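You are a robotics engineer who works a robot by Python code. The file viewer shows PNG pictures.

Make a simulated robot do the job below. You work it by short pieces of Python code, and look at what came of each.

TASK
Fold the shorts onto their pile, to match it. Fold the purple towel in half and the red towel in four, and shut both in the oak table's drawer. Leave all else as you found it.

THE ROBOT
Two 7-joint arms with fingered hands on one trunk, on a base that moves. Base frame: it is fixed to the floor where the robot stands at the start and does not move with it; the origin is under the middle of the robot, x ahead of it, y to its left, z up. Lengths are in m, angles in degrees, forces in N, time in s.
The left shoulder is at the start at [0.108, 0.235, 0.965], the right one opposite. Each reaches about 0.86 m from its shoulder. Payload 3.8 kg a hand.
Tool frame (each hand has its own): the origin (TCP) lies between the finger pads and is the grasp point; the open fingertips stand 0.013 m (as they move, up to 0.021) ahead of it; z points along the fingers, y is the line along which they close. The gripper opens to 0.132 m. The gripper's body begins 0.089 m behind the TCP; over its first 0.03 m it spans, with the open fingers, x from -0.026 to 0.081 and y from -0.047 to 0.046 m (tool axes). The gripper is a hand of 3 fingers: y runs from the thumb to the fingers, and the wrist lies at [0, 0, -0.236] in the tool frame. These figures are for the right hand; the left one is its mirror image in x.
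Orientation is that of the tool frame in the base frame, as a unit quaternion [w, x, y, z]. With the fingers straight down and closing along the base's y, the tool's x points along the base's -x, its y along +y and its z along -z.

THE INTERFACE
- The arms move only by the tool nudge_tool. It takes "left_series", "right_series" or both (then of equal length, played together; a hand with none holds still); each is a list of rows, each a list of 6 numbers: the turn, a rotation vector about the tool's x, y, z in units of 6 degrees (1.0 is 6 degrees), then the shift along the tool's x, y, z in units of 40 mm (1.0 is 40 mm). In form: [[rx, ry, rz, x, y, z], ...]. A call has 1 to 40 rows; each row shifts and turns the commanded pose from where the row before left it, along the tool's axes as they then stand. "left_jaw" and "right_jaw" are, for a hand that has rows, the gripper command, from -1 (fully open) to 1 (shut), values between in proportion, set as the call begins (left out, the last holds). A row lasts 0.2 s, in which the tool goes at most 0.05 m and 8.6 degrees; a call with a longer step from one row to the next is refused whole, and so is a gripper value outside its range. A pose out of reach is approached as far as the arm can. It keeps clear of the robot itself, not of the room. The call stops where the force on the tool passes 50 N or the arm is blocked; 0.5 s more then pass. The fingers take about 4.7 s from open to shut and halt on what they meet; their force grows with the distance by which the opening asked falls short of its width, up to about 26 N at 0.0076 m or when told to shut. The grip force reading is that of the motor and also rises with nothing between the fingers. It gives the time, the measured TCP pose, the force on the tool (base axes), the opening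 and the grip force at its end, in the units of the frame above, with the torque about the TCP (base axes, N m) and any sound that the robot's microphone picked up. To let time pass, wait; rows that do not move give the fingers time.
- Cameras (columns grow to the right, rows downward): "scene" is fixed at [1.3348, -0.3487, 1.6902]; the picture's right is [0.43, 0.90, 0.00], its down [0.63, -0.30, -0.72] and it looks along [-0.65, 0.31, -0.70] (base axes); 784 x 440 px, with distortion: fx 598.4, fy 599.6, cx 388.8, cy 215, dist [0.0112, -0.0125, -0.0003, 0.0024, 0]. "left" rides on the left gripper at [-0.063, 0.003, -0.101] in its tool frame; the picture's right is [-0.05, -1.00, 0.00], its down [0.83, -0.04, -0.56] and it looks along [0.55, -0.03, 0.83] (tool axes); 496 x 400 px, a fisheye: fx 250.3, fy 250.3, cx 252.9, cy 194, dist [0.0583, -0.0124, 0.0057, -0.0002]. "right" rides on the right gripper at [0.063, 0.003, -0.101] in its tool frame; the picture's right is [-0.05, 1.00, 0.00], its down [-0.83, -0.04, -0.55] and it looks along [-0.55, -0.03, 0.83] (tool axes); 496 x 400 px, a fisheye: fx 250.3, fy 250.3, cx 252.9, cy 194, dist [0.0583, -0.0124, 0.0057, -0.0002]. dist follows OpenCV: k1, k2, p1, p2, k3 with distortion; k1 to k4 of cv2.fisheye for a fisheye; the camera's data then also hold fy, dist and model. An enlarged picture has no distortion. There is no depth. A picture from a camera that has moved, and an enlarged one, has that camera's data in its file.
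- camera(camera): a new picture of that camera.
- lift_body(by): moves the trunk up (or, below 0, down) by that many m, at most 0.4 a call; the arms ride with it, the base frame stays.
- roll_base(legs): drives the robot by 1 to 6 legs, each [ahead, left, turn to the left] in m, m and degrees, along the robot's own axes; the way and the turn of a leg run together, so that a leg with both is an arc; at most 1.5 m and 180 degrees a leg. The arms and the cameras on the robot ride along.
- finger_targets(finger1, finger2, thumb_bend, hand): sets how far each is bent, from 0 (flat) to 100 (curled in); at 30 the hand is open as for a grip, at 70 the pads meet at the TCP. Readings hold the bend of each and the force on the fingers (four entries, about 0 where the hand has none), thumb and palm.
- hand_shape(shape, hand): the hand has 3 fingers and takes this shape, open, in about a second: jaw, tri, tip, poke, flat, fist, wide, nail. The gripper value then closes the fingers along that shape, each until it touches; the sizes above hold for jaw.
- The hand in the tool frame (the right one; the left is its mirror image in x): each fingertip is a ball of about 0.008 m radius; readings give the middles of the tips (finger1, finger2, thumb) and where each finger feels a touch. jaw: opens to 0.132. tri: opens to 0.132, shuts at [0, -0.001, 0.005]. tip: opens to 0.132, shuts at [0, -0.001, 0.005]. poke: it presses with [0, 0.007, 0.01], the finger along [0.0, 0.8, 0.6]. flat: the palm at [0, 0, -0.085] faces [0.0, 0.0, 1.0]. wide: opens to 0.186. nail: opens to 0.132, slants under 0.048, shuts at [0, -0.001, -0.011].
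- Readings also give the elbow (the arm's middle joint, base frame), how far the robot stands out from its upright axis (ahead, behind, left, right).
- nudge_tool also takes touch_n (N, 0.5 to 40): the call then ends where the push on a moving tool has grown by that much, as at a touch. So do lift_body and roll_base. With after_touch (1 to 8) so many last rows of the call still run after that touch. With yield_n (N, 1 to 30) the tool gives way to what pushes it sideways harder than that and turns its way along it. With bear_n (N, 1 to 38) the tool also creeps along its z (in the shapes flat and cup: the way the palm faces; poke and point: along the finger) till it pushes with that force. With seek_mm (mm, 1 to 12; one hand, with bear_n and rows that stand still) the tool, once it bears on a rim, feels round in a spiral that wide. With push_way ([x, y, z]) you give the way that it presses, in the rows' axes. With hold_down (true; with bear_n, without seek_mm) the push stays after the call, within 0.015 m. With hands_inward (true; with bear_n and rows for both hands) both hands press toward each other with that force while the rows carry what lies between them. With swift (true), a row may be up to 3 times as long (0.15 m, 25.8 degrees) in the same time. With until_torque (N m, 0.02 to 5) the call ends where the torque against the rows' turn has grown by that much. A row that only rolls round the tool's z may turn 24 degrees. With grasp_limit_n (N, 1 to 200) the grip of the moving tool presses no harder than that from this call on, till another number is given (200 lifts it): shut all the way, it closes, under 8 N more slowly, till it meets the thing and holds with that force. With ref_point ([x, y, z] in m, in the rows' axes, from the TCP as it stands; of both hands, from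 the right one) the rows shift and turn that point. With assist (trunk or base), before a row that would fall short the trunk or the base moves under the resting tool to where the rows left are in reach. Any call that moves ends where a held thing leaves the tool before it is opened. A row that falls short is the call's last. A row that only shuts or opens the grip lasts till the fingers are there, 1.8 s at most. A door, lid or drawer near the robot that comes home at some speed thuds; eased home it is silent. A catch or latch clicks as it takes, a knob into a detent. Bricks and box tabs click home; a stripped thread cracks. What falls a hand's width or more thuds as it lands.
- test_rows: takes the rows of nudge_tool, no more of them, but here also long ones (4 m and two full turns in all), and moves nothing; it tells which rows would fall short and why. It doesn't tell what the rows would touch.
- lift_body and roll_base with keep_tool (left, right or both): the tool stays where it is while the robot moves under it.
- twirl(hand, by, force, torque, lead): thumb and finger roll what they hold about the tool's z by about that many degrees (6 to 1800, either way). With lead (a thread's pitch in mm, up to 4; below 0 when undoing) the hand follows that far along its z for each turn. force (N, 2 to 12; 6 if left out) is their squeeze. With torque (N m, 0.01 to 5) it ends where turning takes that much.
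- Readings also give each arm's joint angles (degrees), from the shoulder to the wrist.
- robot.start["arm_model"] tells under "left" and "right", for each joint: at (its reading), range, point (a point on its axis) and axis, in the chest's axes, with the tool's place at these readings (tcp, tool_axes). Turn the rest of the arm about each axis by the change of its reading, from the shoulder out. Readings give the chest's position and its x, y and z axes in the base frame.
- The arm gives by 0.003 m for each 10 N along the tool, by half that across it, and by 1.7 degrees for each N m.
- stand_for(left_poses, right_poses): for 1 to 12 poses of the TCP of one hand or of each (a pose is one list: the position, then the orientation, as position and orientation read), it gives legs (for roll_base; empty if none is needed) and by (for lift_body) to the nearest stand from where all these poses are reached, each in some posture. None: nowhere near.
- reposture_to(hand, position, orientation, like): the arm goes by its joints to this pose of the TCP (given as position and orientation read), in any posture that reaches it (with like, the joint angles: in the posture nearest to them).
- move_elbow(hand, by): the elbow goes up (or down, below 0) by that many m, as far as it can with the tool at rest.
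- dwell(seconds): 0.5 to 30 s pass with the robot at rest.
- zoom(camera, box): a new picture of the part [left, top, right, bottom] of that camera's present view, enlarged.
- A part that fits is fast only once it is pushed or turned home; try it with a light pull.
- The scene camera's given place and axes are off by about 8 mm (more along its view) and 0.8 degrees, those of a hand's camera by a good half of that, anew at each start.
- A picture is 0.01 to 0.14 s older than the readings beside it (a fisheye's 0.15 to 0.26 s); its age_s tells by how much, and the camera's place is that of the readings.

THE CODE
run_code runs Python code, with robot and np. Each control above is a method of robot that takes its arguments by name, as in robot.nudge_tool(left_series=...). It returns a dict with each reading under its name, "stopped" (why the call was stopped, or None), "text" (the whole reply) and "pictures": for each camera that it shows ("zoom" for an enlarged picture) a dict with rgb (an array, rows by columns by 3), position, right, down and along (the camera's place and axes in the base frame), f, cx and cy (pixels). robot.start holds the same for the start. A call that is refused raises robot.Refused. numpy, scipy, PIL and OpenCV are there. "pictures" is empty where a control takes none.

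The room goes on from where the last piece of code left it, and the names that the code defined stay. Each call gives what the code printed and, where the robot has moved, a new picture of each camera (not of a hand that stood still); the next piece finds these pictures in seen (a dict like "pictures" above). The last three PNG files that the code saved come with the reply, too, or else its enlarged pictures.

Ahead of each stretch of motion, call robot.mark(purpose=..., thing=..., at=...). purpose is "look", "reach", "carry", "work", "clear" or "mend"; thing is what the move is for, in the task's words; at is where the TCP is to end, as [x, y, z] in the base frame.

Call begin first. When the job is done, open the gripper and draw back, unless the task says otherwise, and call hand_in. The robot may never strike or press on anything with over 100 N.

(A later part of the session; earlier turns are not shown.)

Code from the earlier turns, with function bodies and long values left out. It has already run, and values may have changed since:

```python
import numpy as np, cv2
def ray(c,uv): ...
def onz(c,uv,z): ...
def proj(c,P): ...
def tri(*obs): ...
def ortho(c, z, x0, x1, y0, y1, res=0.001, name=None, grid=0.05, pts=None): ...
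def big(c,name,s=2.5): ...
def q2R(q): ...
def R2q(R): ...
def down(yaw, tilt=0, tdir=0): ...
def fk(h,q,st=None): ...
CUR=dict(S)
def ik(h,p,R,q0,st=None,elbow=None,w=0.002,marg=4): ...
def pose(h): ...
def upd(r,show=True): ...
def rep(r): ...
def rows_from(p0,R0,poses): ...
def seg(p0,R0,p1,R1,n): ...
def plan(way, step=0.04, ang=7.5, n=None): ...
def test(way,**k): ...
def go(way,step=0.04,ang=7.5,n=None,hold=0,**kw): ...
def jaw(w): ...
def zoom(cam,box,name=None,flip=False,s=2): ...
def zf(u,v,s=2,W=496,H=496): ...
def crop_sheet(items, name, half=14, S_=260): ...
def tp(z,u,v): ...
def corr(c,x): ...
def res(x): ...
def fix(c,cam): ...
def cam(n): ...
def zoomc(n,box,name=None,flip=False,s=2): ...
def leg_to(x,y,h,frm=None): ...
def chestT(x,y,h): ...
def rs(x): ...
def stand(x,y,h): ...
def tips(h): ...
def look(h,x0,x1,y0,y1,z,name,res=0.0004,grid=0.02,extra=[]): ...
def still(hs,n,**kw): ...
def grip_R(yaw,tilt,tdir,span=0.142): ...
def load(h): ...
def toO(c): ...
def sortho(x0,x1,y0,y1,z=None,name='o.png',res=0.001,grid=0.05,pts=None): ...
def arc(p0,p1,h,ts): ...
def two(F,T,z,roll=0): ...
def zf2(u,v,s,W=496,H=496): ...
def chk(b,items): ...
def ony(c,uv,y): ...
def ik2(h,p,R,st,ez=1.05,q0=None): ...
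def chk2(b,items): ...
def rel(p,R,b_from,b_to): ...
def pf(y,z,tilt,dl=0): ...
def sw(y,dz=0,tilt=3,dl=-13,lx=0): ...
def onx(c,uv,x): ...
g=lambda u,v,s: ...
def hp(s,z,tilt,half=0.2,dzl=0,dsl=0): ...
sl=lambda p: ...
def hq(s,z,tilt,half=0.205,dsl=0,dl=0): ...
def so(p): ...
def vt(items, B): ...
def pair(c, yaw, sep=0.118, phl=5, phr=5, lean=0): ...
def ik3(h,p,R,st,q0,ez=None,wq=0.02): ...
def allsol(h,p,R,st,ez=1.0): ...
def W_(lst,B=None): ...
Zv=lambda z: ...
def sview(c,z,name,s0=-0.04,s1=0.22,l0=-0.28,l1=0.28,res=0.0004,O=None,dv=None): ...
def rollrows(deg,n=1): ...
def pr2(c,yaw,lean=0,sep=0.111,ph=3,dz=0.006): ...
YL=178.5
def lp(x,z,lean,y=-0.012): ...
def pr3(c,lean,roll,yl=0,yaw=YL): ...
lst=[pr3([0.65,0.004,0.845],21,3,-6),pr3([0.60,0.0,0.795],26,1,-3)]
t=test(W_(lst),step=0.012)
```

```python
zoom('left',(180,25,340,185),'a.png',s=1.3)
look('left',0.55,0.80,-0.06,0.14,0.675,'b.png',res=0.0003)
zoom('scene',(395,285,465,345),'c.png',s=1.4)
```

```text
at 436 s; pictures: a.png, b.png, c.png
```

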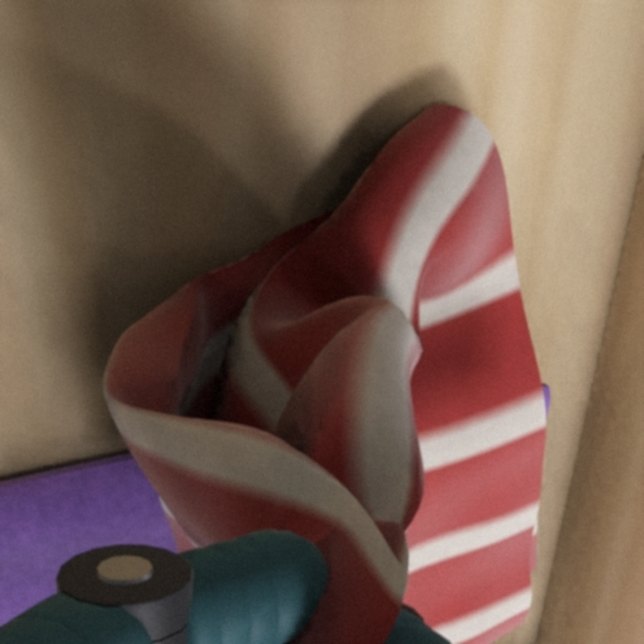

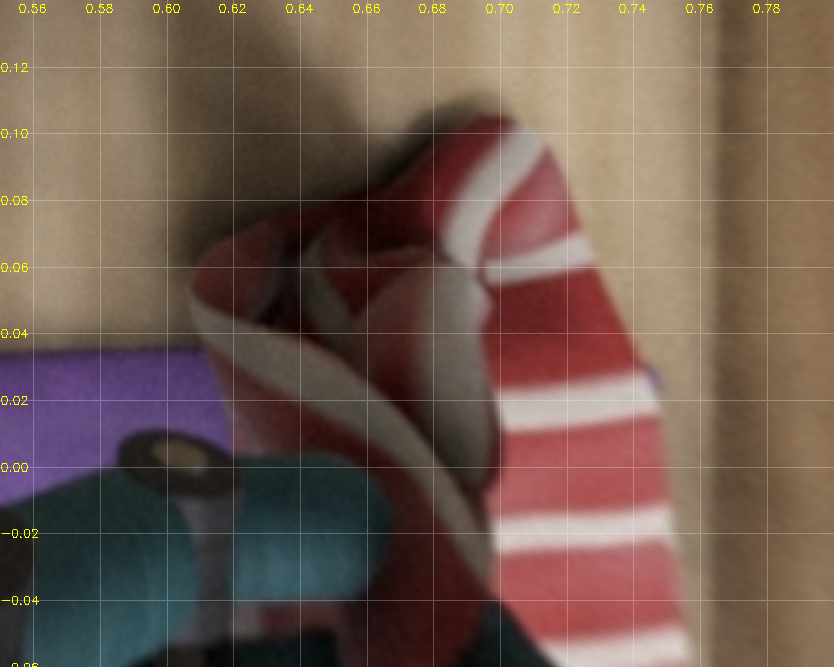

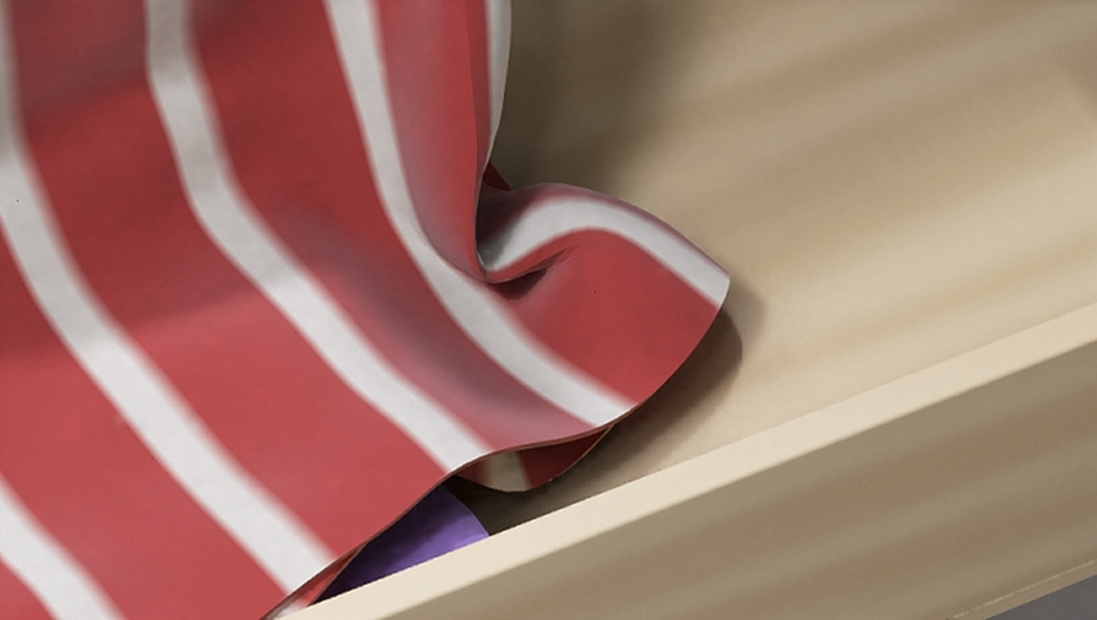

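```python
c=cam('right'); p,R=pose('right')
for nm,uv,xt in [('f dist',(628,312),0.022),('f mid',(763,395),0.023),('t dist',(413,378),0.010),('t mid',(265,468),0.011),('f base',(850,740),0.023)]:
    d=R.inv().apply(ray(c,[g(*uv,2)])[0]); o=R.inv().apply(np.array(c['position'])-p); print(nm,(o+d*(xt-o[0])/d[0]).round(3))
look('left',0.38,0.62,-0.14,0.16,0.735,'a.png',res=0.0004); look('right',0.38,0.62,-0.16,0.14,0.735,'b.png',res=0.0004)
```

```text
f dist [ 0.022  0.025 -0.016]
f mid [ 0.023  0.039 -0.046]
t dist [ 0.01  -0.018 -0.017]
t mid [ 0.011 -0.039 -0.044]
f base [ 0.023  0.028 -0.093]
at 436 s; pictures: a.png, b.png
```

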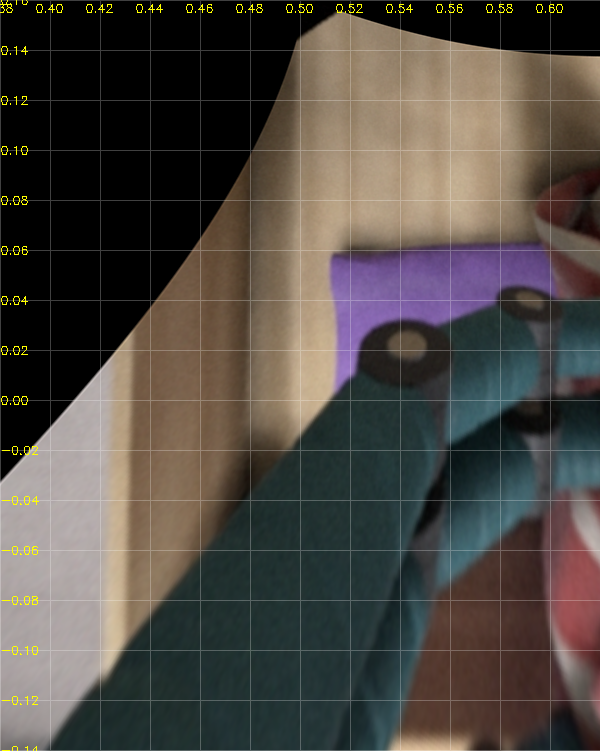

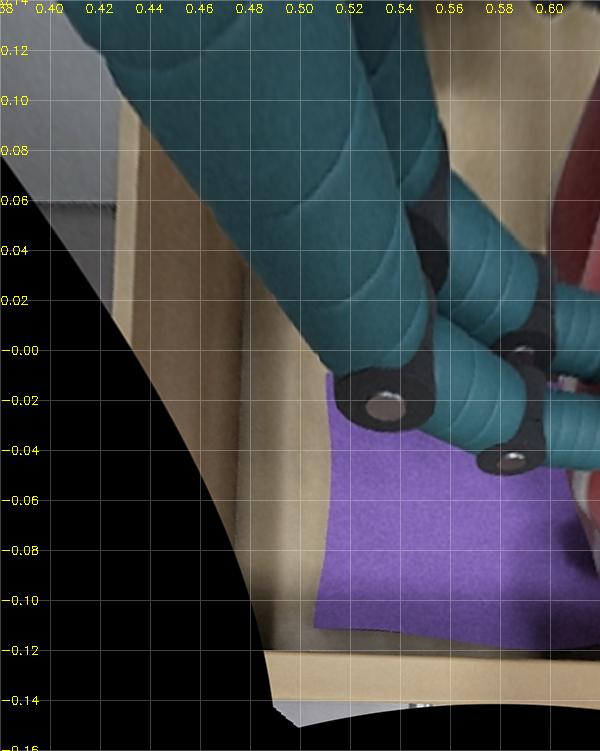

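```python
lst=[pr3([0.548,0.0,0.755],28,0,0),pr3([0.514,0.0,0.718],29,0,0)]
t=test(W_(lst),step=0.012)
if 'every row' in t['text']:
    r=go(W_(lst),step=0.01,hold=1)
    zoom('scene',(290,210,500,390),'a.png',s=1.5); big(cam('left'),'b.png',2); big(cam('right'),'c.png',2)
```

```text
every row is in reach
left fingertips at the last pose, as now bent (base frame): [[0.515, 0.067, 0.708], [0.514, 0.043, 0.711], [0.527, 0.055, 0.717]]
right fingertips at the last pose, as now bent (base frame): [[0.508, -0.067, 0.713], [0.51, -0.043, 0.712], [0.521, -0.055, 0.72]]
t 438.6 stopped=None base=[0.0737, 0.0319, -0.7] chest=[0.0932, 0.0287, 1.1352]
 l p=[0.5165, 0.0556, 0.7146] F=[-0.5, -1.9, 0.2] w=0.003 g=25.7 q=[69.5, 35.9, -78.6, 113.0, -155.0, 83.0, 94.0] el=[0.3939, 0.367, 0.9649]
 r p=[0.5134, -0.0551, 0.7209] F=[1.1, 2.4, 0.1] w=0.0 g=26.0 q=[82.2, 44.7, -94.2, 118.7, 29.2, -74.9, -72.4] el=[0.4109, -0.3429, 1.0379]
 extra {"left joints allow a turn about the tool's z of": [340.0, -90.0], "right joints allow a turn about the tool's z of": [280.0, -160.0], 'stops so far': 2}
at 439 s; pictures: scene, right, left, a.png, b.png, c.png
```

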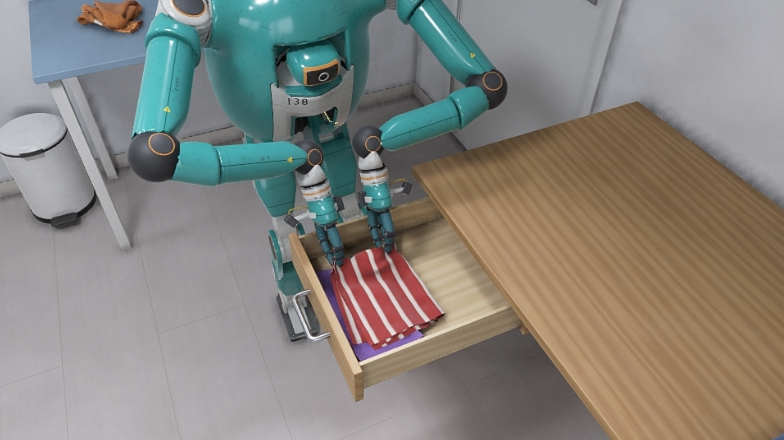

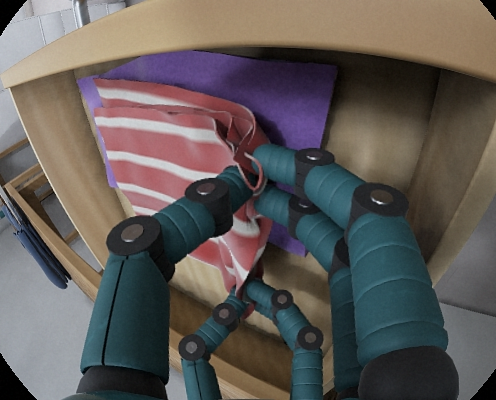

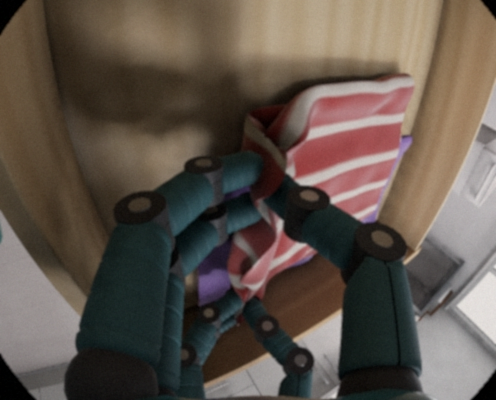

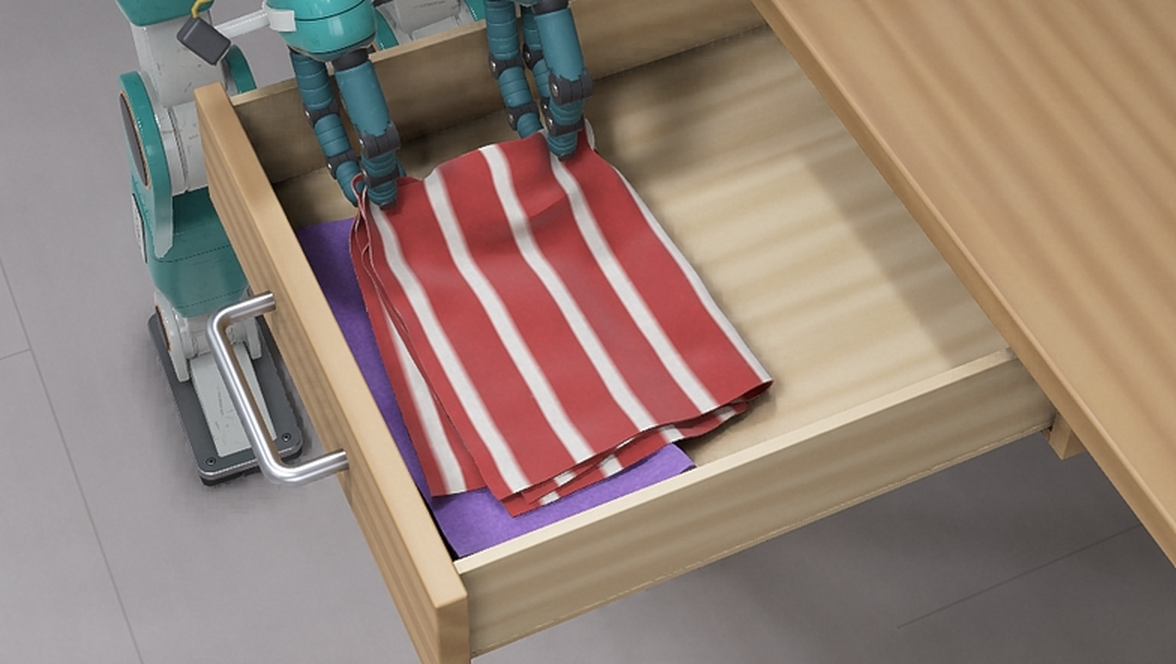

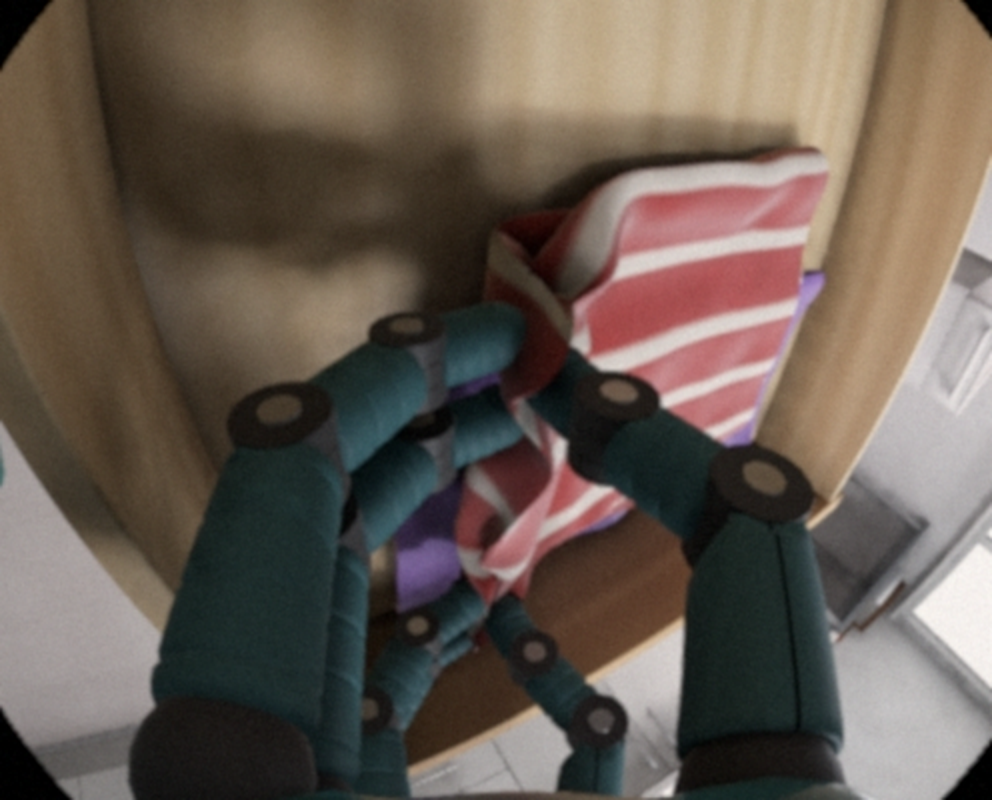

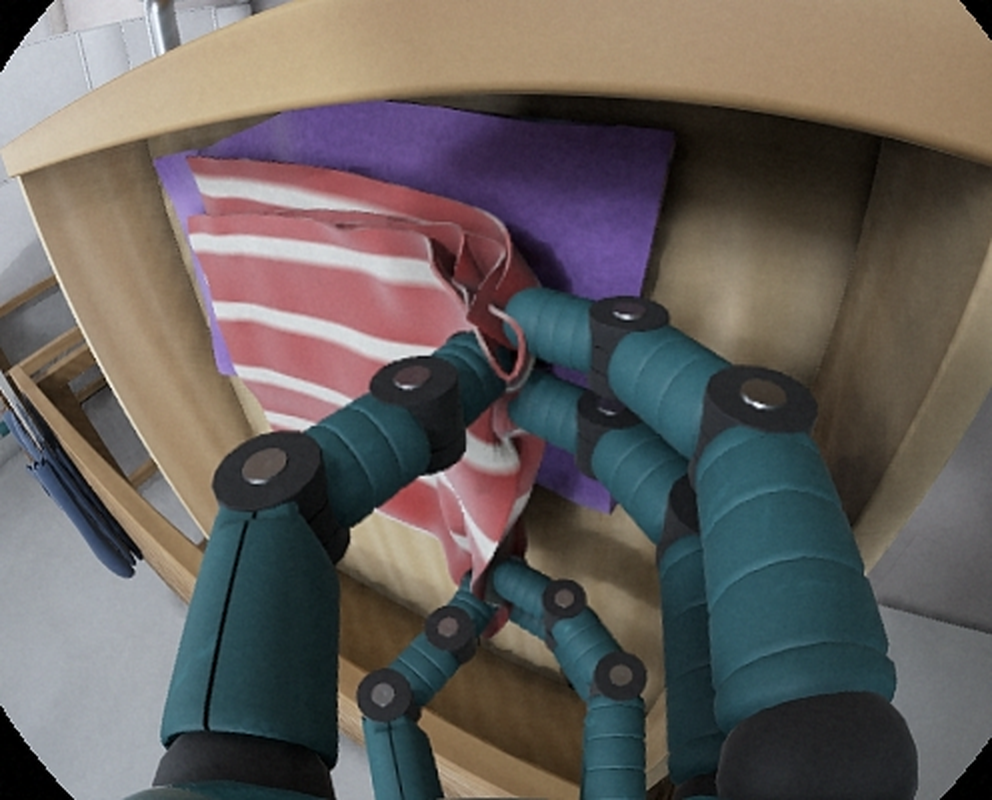

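```python
print(pose('left')[0],pose('right')[0],CUR['time'])
sortho(0.44,0.80,-0.15,0.16,z=0.682,name='a.png',res=0.0004,grid=0.02)
look('right',0.46,0.78,-0.14,0.12,0.68,'b.png',res=0.0004)
zoom('scene',(345,295,455,360),'c.png',s=1.5)
```

```text
[0.5165 0.0556 0.7146] [ 0.5134 -0.0551  0.7209] 438.6
at 439 s; pictures: a.png, b.png, c.png
```

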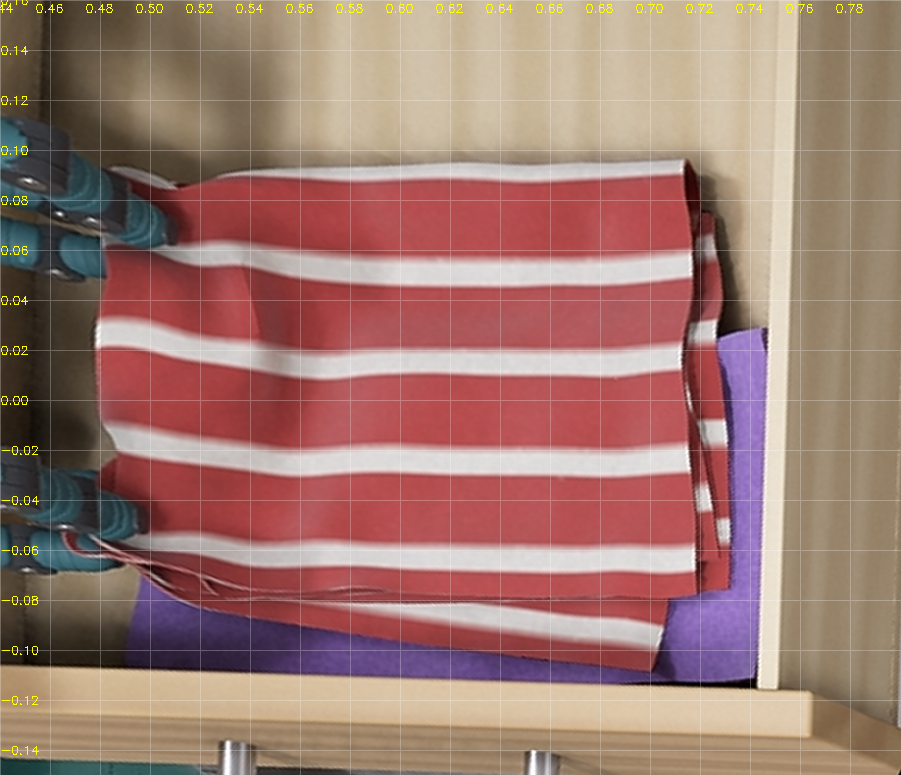

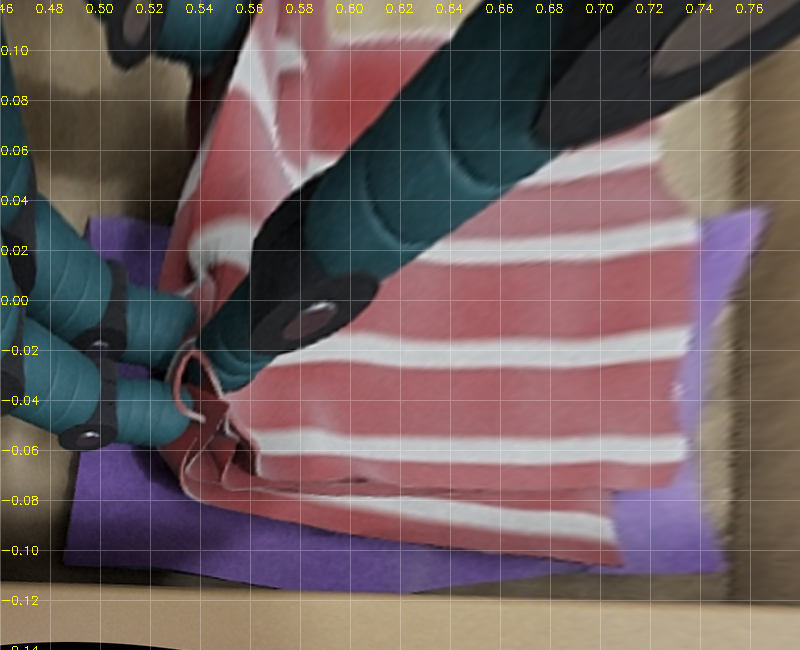

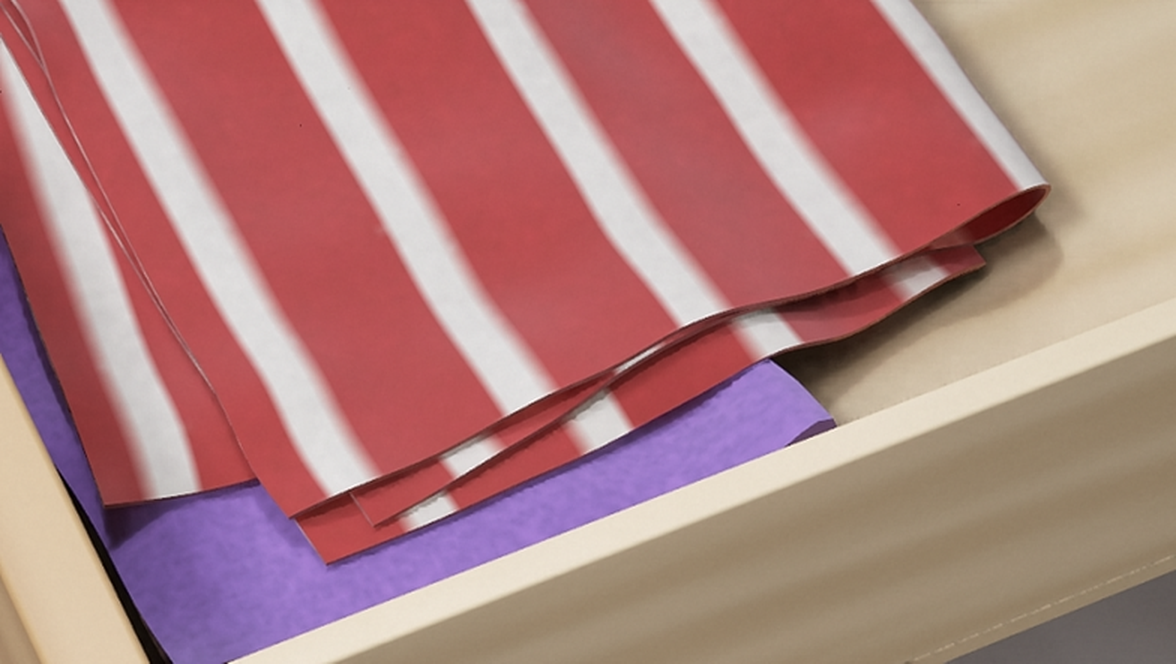

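```python
lst=[pr3([0.514,-0.022,0.718],29,0,0,yaw=YL-3)]
t=test(W_(lst),step=0.004)
if 'every row' in t['text']:
    robot.mark(purpose='work',thing='red towel',at=lst[-1][1][0].tolist())
    r=go(W_(lst),step=0.004,hold=1)
    sortho(0.44,0.80,-0.15,0.16,z=0.682,name='a.png',res=0.0004,grid=0.02)
    look('right',0.46,0.78,-0.14,0.12,0.68,'b.png',res=0.0004)
    zoom('scene',(335,295,445,360),'c.png',s=1.5)
```

```text
every row is in reach
left fingertips at the last pose, as now bent (base frame): [[0.518, 0.045, 0.709], [0.516, 0.021, 0.711], [0.529, 0.032, 0.717]]
right fingertips at the last pose, as now bent (base frame): [[0.503, -0.089, 0.713], [0.506, -0.065, 0.712], [0.517, -0.078, 0.72]]
t 440.9 stopped=None base=[0.0737, 0.0319, -0.7] chest=[0.0933, 0.0286, 1.1352]
 l p=[0.518, 0.0328, 0.7152] F=[-0.9, -2.2, 0.1] w=0.003 g=25.9 q=[70.8, 32.9, -78.5, 110.2, -153.6, 82.5, 91.6] el=[0.4002, 0.349, 0.9641]
 r p=[0.5091, -0.0773, 0.7207] F=[1.4, 3.0, 0.0] w=0.0 g=26.3 q=[81.0, 47.3, -94.2, 120.7, 28.2, -76.4, -70.1] el=[0.4042, -0.3572, 1.0379]
 extra {"left joints allow a turn about the tool's z of": [340.0, -100.0], "right joints allow a turn about the tool's z of": [280.0, -160.0], 'stops so far': 2}
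at 441 s; pictures: scene, right, left, a.png, b.png, c.png
```

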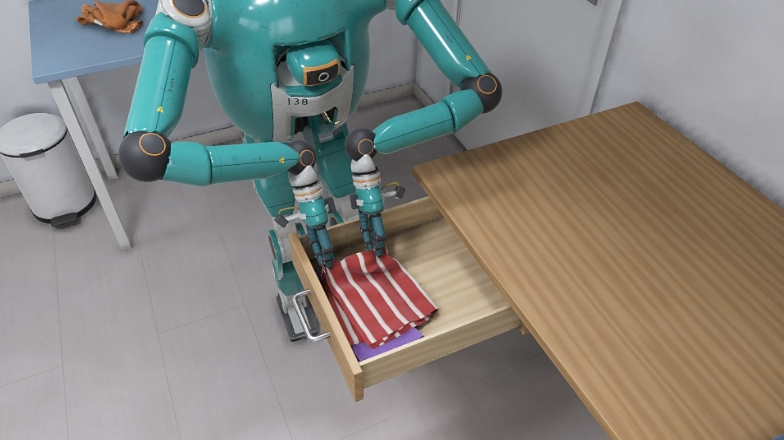

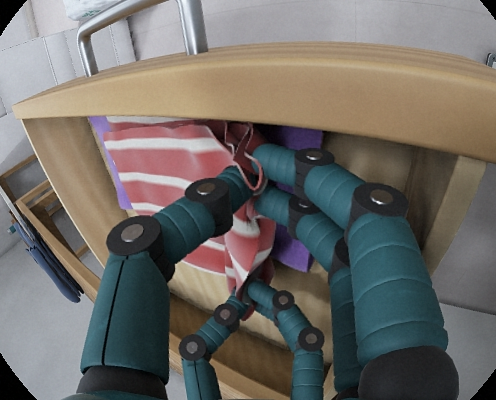

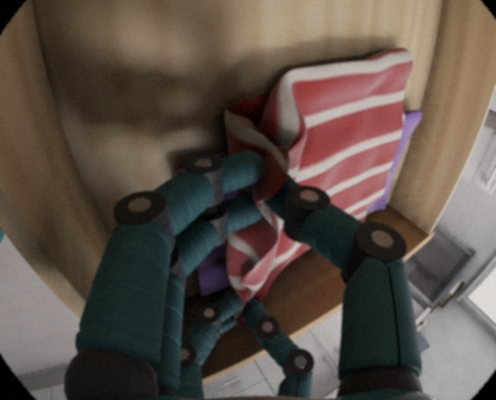

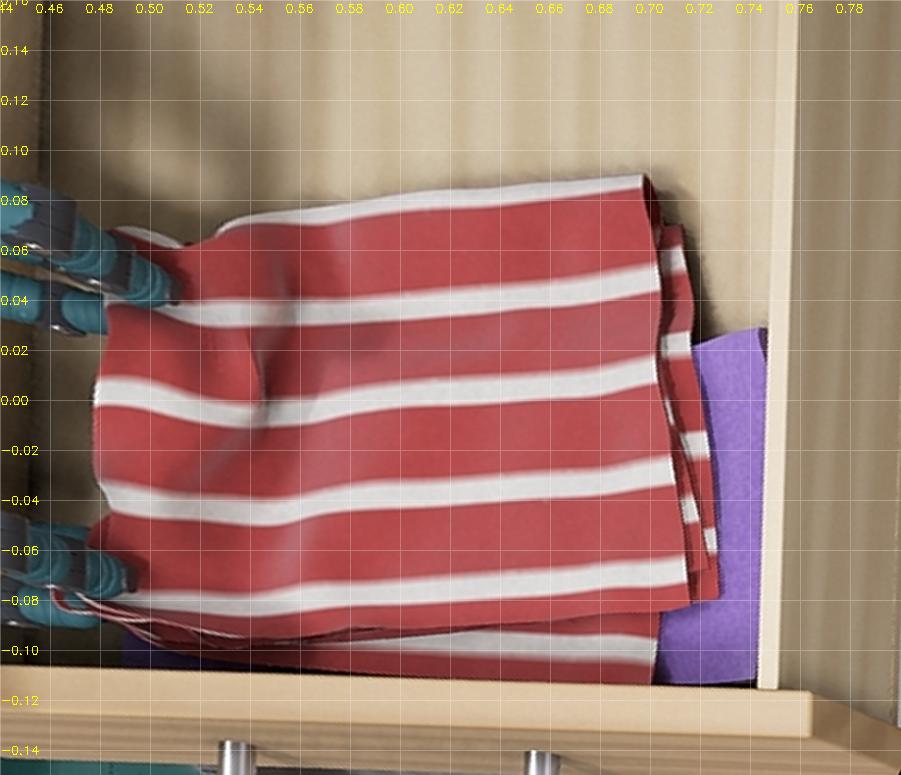

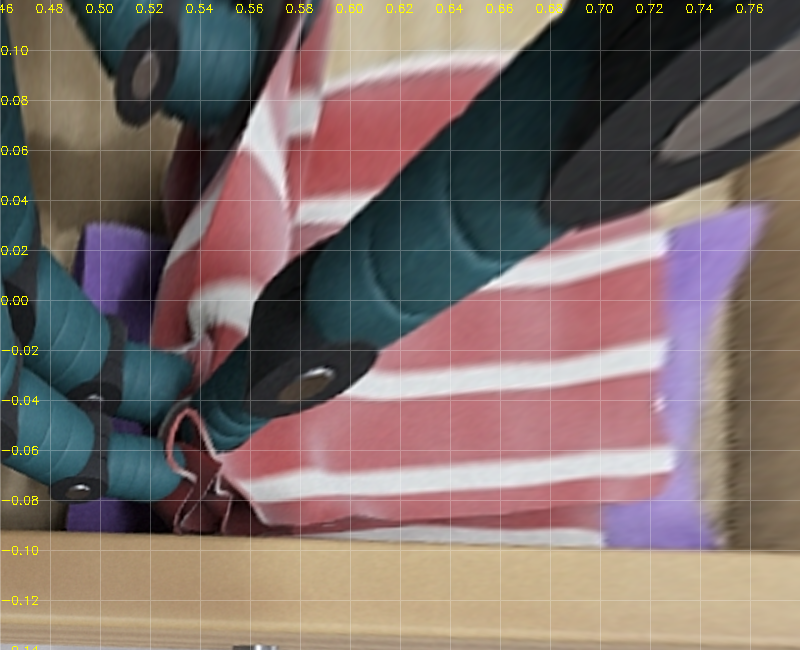

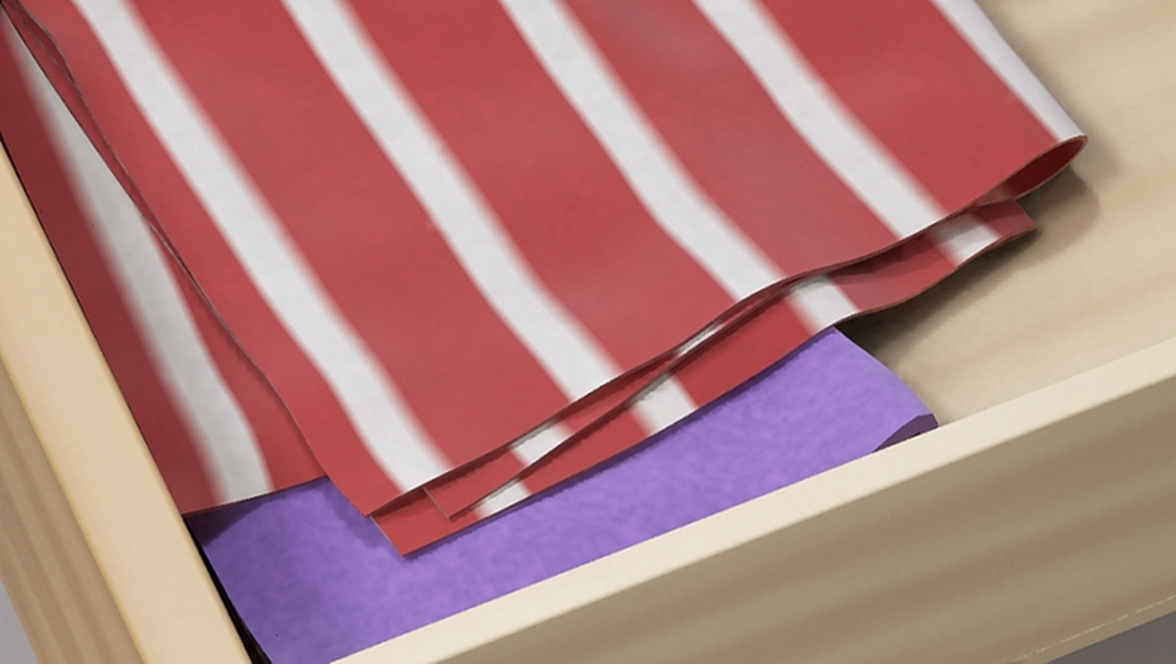

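```python
lst=[pr3([0.58,-0.012,0.79],31,0,-5),pr3([0.66,0.005,0.865],34,2,-14),pr3([0.685,0.03,0.912],36,4,-22)]
t=test(W_(lst),step=0.018)
if 'every row' in t['text']:
    robot.mark(purpose='mend',thing='red towel',at=lst[-1][1][0].tolist())
    r=go(W_(lst),step=0.018,hold=3)
    zoom('scene',(310,220,500,380),'a.png',s=1.5); big(cam('left'),'b.png',2); big(cam('right'),'c.png',2)
```

```text
every row is in reach
left fingertips at the last pose, as now bent (base frame): [[0.69, 0.095, 0.899], [0.68, 0.074, 0.903], [0.696, 0.08, 0.91]]
right fingertips at the last pose, as now bent (base frame): [[0.679, -0.037, 0.911], [0.681, -0.013, 0.909], [0.692, -0.025, 0.919]]
t 445.1 stopped=None base=[0.0737, 0.0318, -0.7] chest=[0.0936, 0.0283, 1.1343]
 l p=[0.6864, 0.0847, 0.9059] F=[-0.3, -0.2, 0.2] w=0.0029 g=26.3 q=[87.7, 53.5, -64.8, 100.7, -119.2, 59.8, 48.5] el=[0.4201, 0.423, 1.097]
 r p=[0.6841, -0.0249, 0.9187] F=[0.5, 0.4, -0.3] w=0.0 g=26.2 q=[106.1, 43.7, -83.8, 98.4, 55.5, -74.8, -95.8] el=[0.4469, -0.298, 1.1619]
 extra {'left_mean force': [-0.07, -0.17, 0.22], 'right_mean force': [0.64, 0.43, -0.11], "left joints allow a turn about the tool's z of": [290.0, -170.0], "right joints allow a turn about the tool's z of": [350.0, -90.0], 'stops so far': 2}
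at 446 s; pictures: scene, right, left, a.png, b.png, c.png
```

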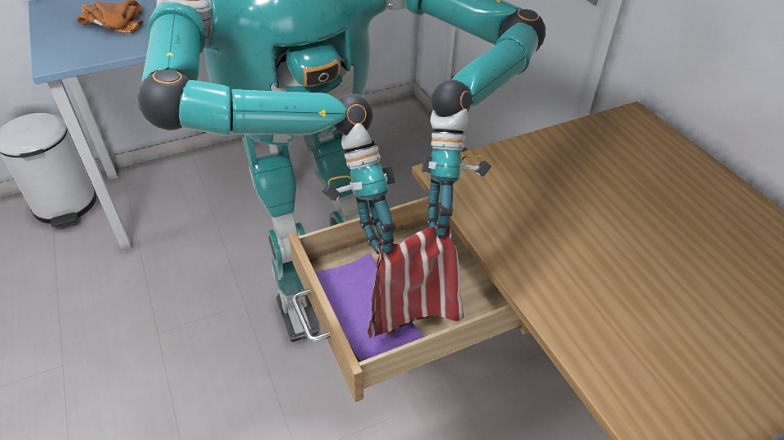

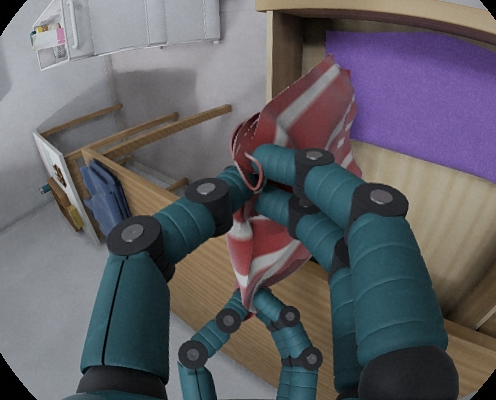

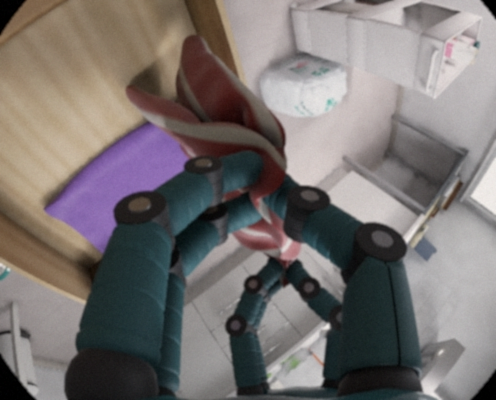

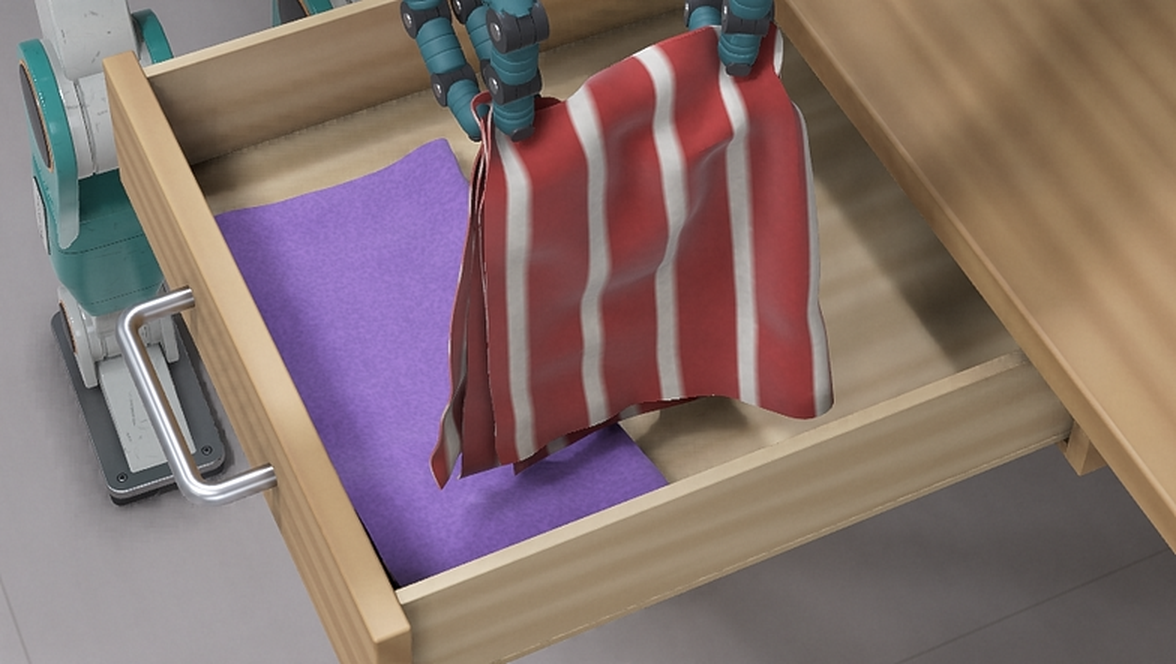

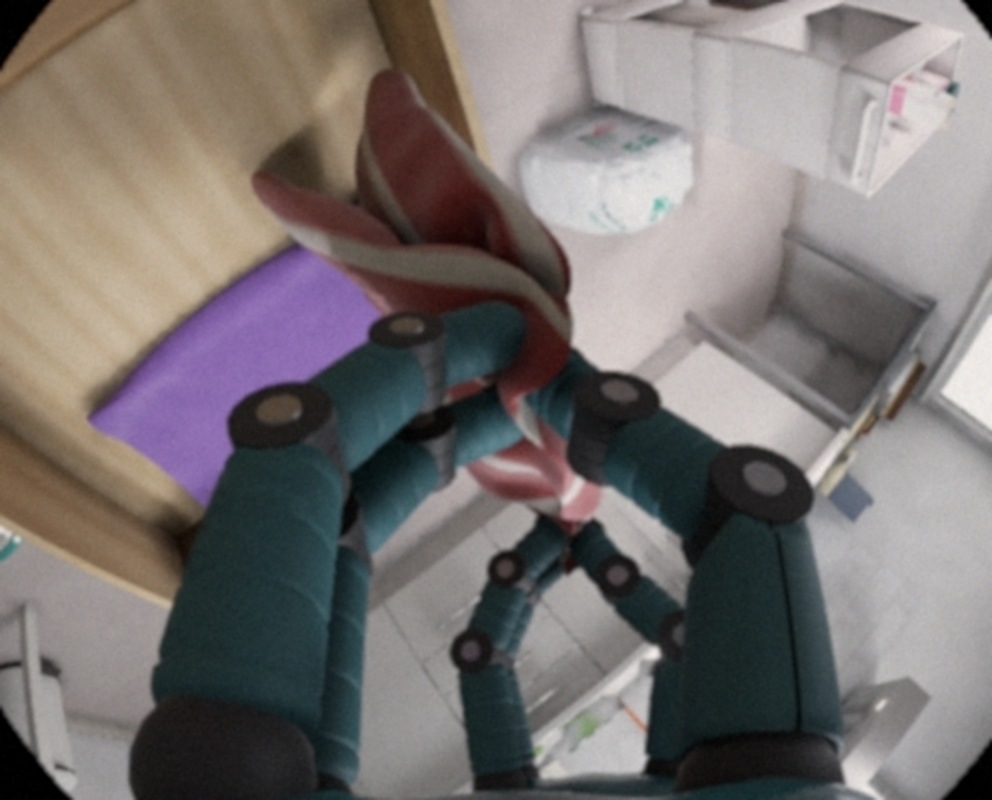

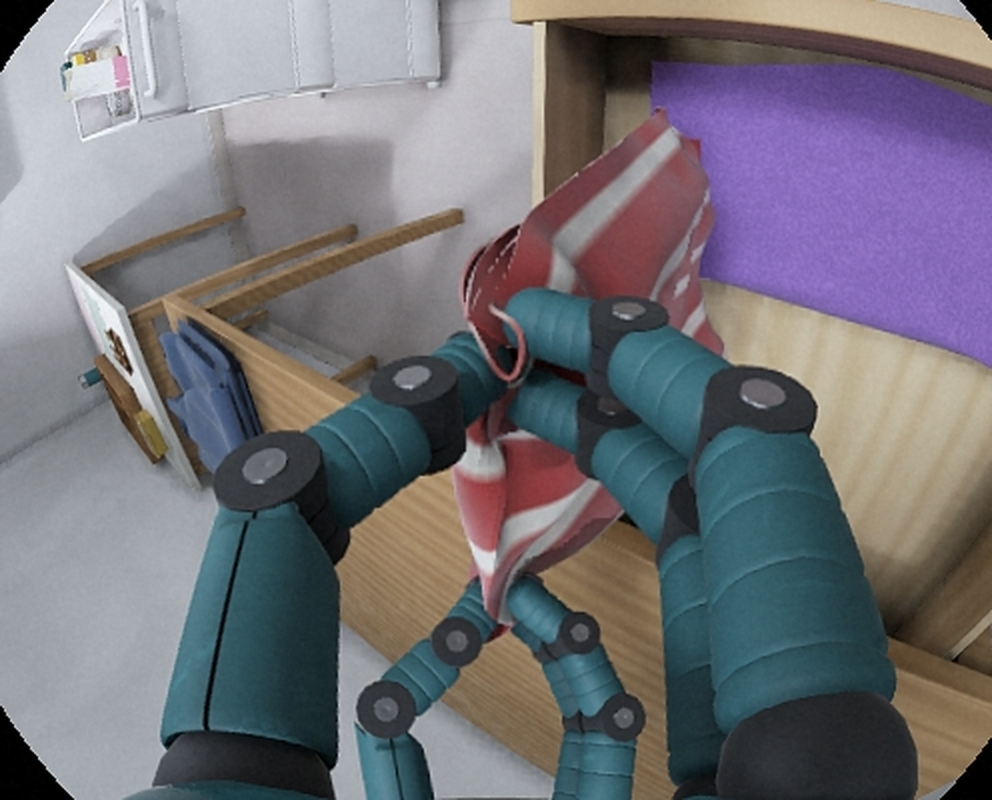

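```python
zoom('right',(300,40,400,140),'a.png',s=1.8)
look('left',0.60,0.84,-0.04,0.18,0.69,'b.png',res=0.0003)
zoom('scene',(360,295,430,345),'c.png',s=1.5)
```

```text
at 447 s; pictures: a.png, b.png, c.png
```

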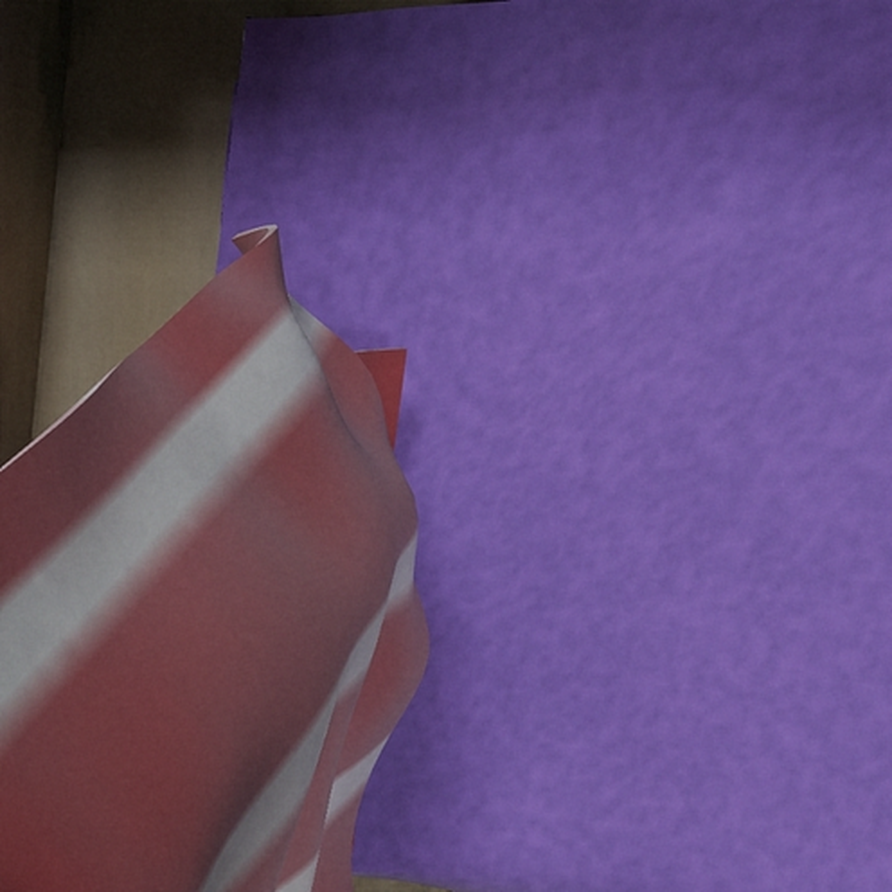

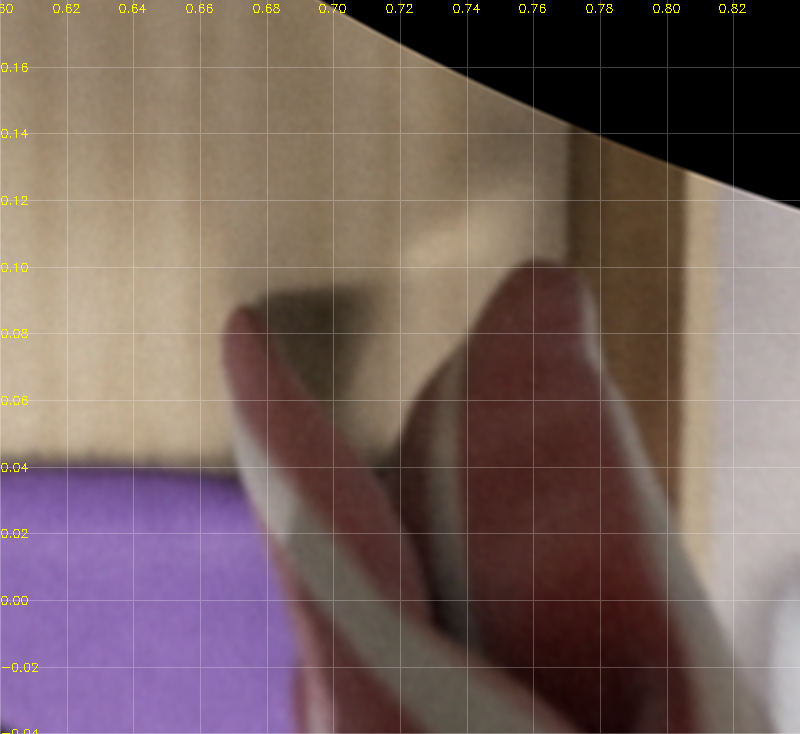

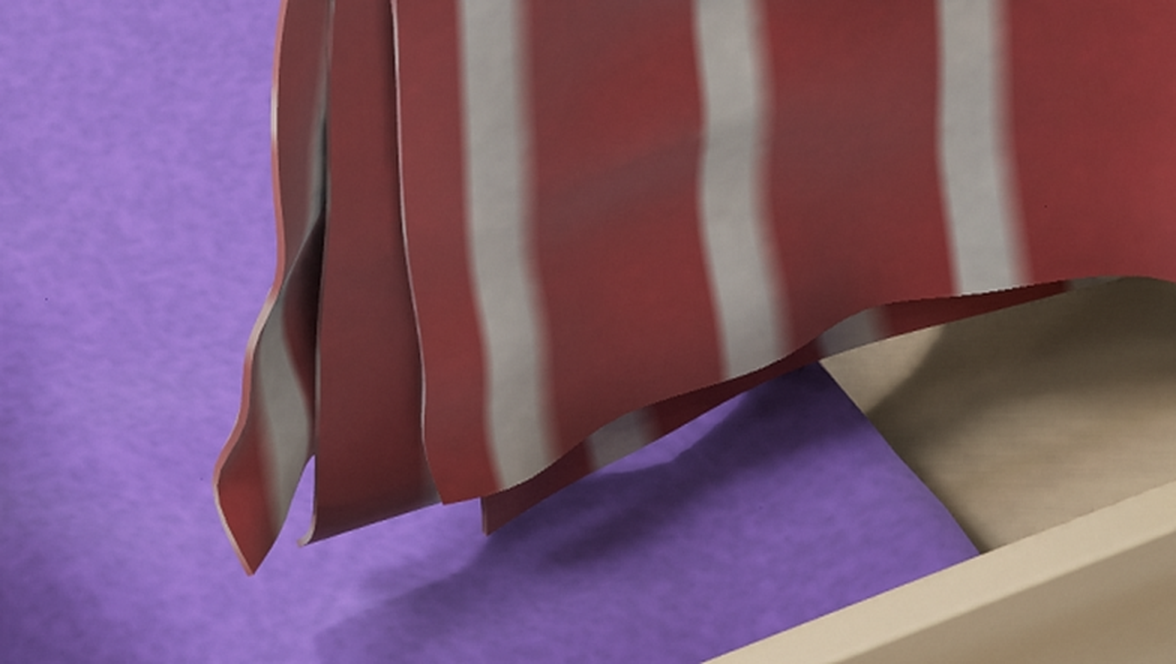

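```python
zr_=zoomc('right',(300,40,400,140)); zs_2=toO(zoomc('scene',(360,295,430,345)))
print(zr_['rgb'].shape,zs_2['rgb'].shape)
for nm,a,b in [('D',(235,238),(250,573)),('C',(406,349),(302,544))]:
    try: print(nm,tri([(zr_,g(*a,1.8)),(zs_2,g(*b,1.5))]))
    except Exception as e: print(e)
for nm,b in [('D',(250,573)),('C',(302,544)),('A',(442,503)),('B',(487,533))]:
    print(nm,[onz(zs_2,[g(*b,1.5)],z)[0].round(3).tolist() for z in (0.70,0.715)])
for nm,a in [('D',(235,238)),('C',(406,349))]:
    print(nm,[onz(zr_,[g(*a,1.8)],z)[0].round(3).tolist() for z in (0.70,0.715)])
```

```text
(496, 496, 3) (443, 784, 3)
setting an array element with a sequence. The requested array has an inhomogeneous shape after 1 dimensions. The detected shape was (2,) + inhomogeneous part.
setting an array element with a sequence. The requested array has an inhomogeneous shape after 1 dimensions. The detected shape was (2,) + inhomogeneous part.
D [[0.713, -0.077, 0.7], [0.723, -0.081, 0.715]]
C [[0.712, -0.068, 0.7], [0.722, -0.072, 0.715]]
A [[0.715, -0.046, 0.7], [0.724, -0.05, 0.715]]
B [[0.723, -0.042, 0.7], [0.732, -0.047, 0.715]]
D [[0.732, -0.081, 0.7], [0.727, -0.081, 0.715]]
C [[0.702, -0.065, 0.7], [0.698, -0.066, 0.715]]
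at 447 s; pictures: 780_zoom.png, 781_zoom.png
```

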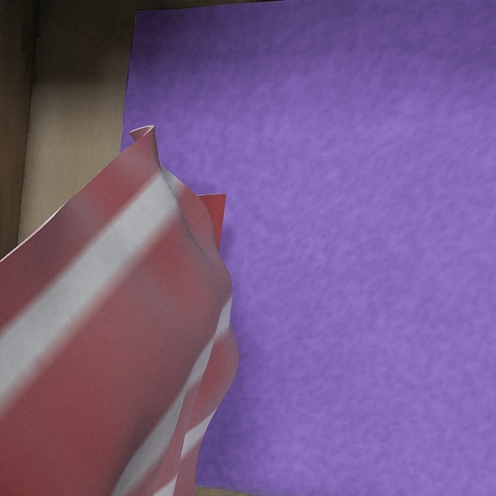

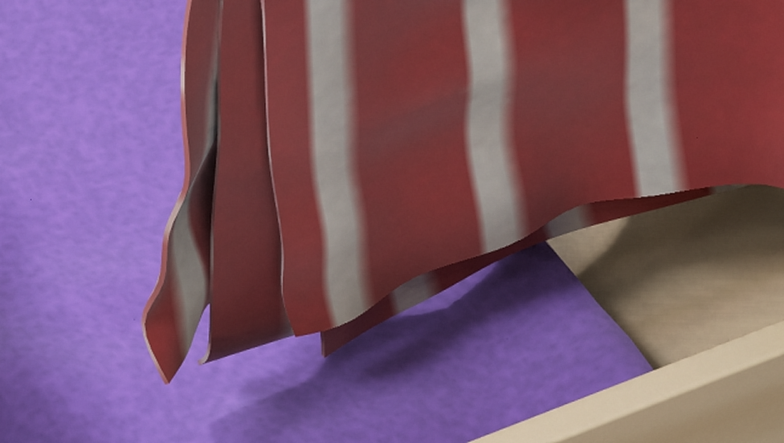

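```python
lst=[pr3([0.705,0.034,0.905],36,4,-22),pr3([0.698,0.018,0.886],36,4,-22),pr3([0.66,0.006,0.858],34,3,-18),pr3([0.60,0.001,0.797],31,1.5,-10),pr3([0.548,0.0,0.755],29,0,-3),pr3([0.514,0.0,0.718],29,0,0)]
t=test(W_(lst),step=0.012)
if 'every row' in t['text']:
    robot.mark(purpose='carry',thing='red towel',at=lst[-1][1][0].tolist())
    r=go(W_(lst),step=[0.01,0.007,0.01,0.012,0.012,0.01],hold=1)
    sortho(0.44,0.80,-0.15,0.16,z=0.682,name='a.png',res=0.0004,grid=0.02)
    look('right',0.46,0.78,-0.14,0.12,0.68,'b.png',res=0.0004)
    zoom('scene',(345,295,455,360),'c.png',s=1.5)
```

```text
every row is in reach
left fingertips at the last pose, as now bent (base frame): [[0.514, 0.067, 0.709], [0.513, 0.043, 0.711], [0.526, 0.055, 0.718]]
right fingertips at the last pose, as now bent (base frame): [[0.507, -0.067, 0.713], [0.509, -0.043, 0.713], [0.52, -0.056, 0.721]]
t 453.4 stopped=None base=[0.0737, 0.0319, -0.7] chest=[0.0934, 0.0282, 1.1348]
 l p=[0.5146, 0.0549, 0.7148] F=[-0.4, -2.0, 0.2] w=0.0029 g=26.0 q=[69.4, 35.7, -78.4, 113.1, -154.8, 83.5, 93.7] el=[0.3938, 0.366, 0.964]
 r p=[0.5118, -0.0559, 0.7215] F=[1.0, 2.7, -0.2] w=0.0 g=26.4 q=[82.3, 44.9, -94.4, 119.1, 29.1, -75.0, -72.2] el=[0.411, -0.3441, 1.0378]
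 extra {"left joints allow a turn about the tool's z of": [340.0, -90.0], "right joints allow a turn about the tool's z of": [280.0, -160.0], 'stops so far': 2}
at 453 s; pictures: scene, right, left, a.png, b.png, c.png
```

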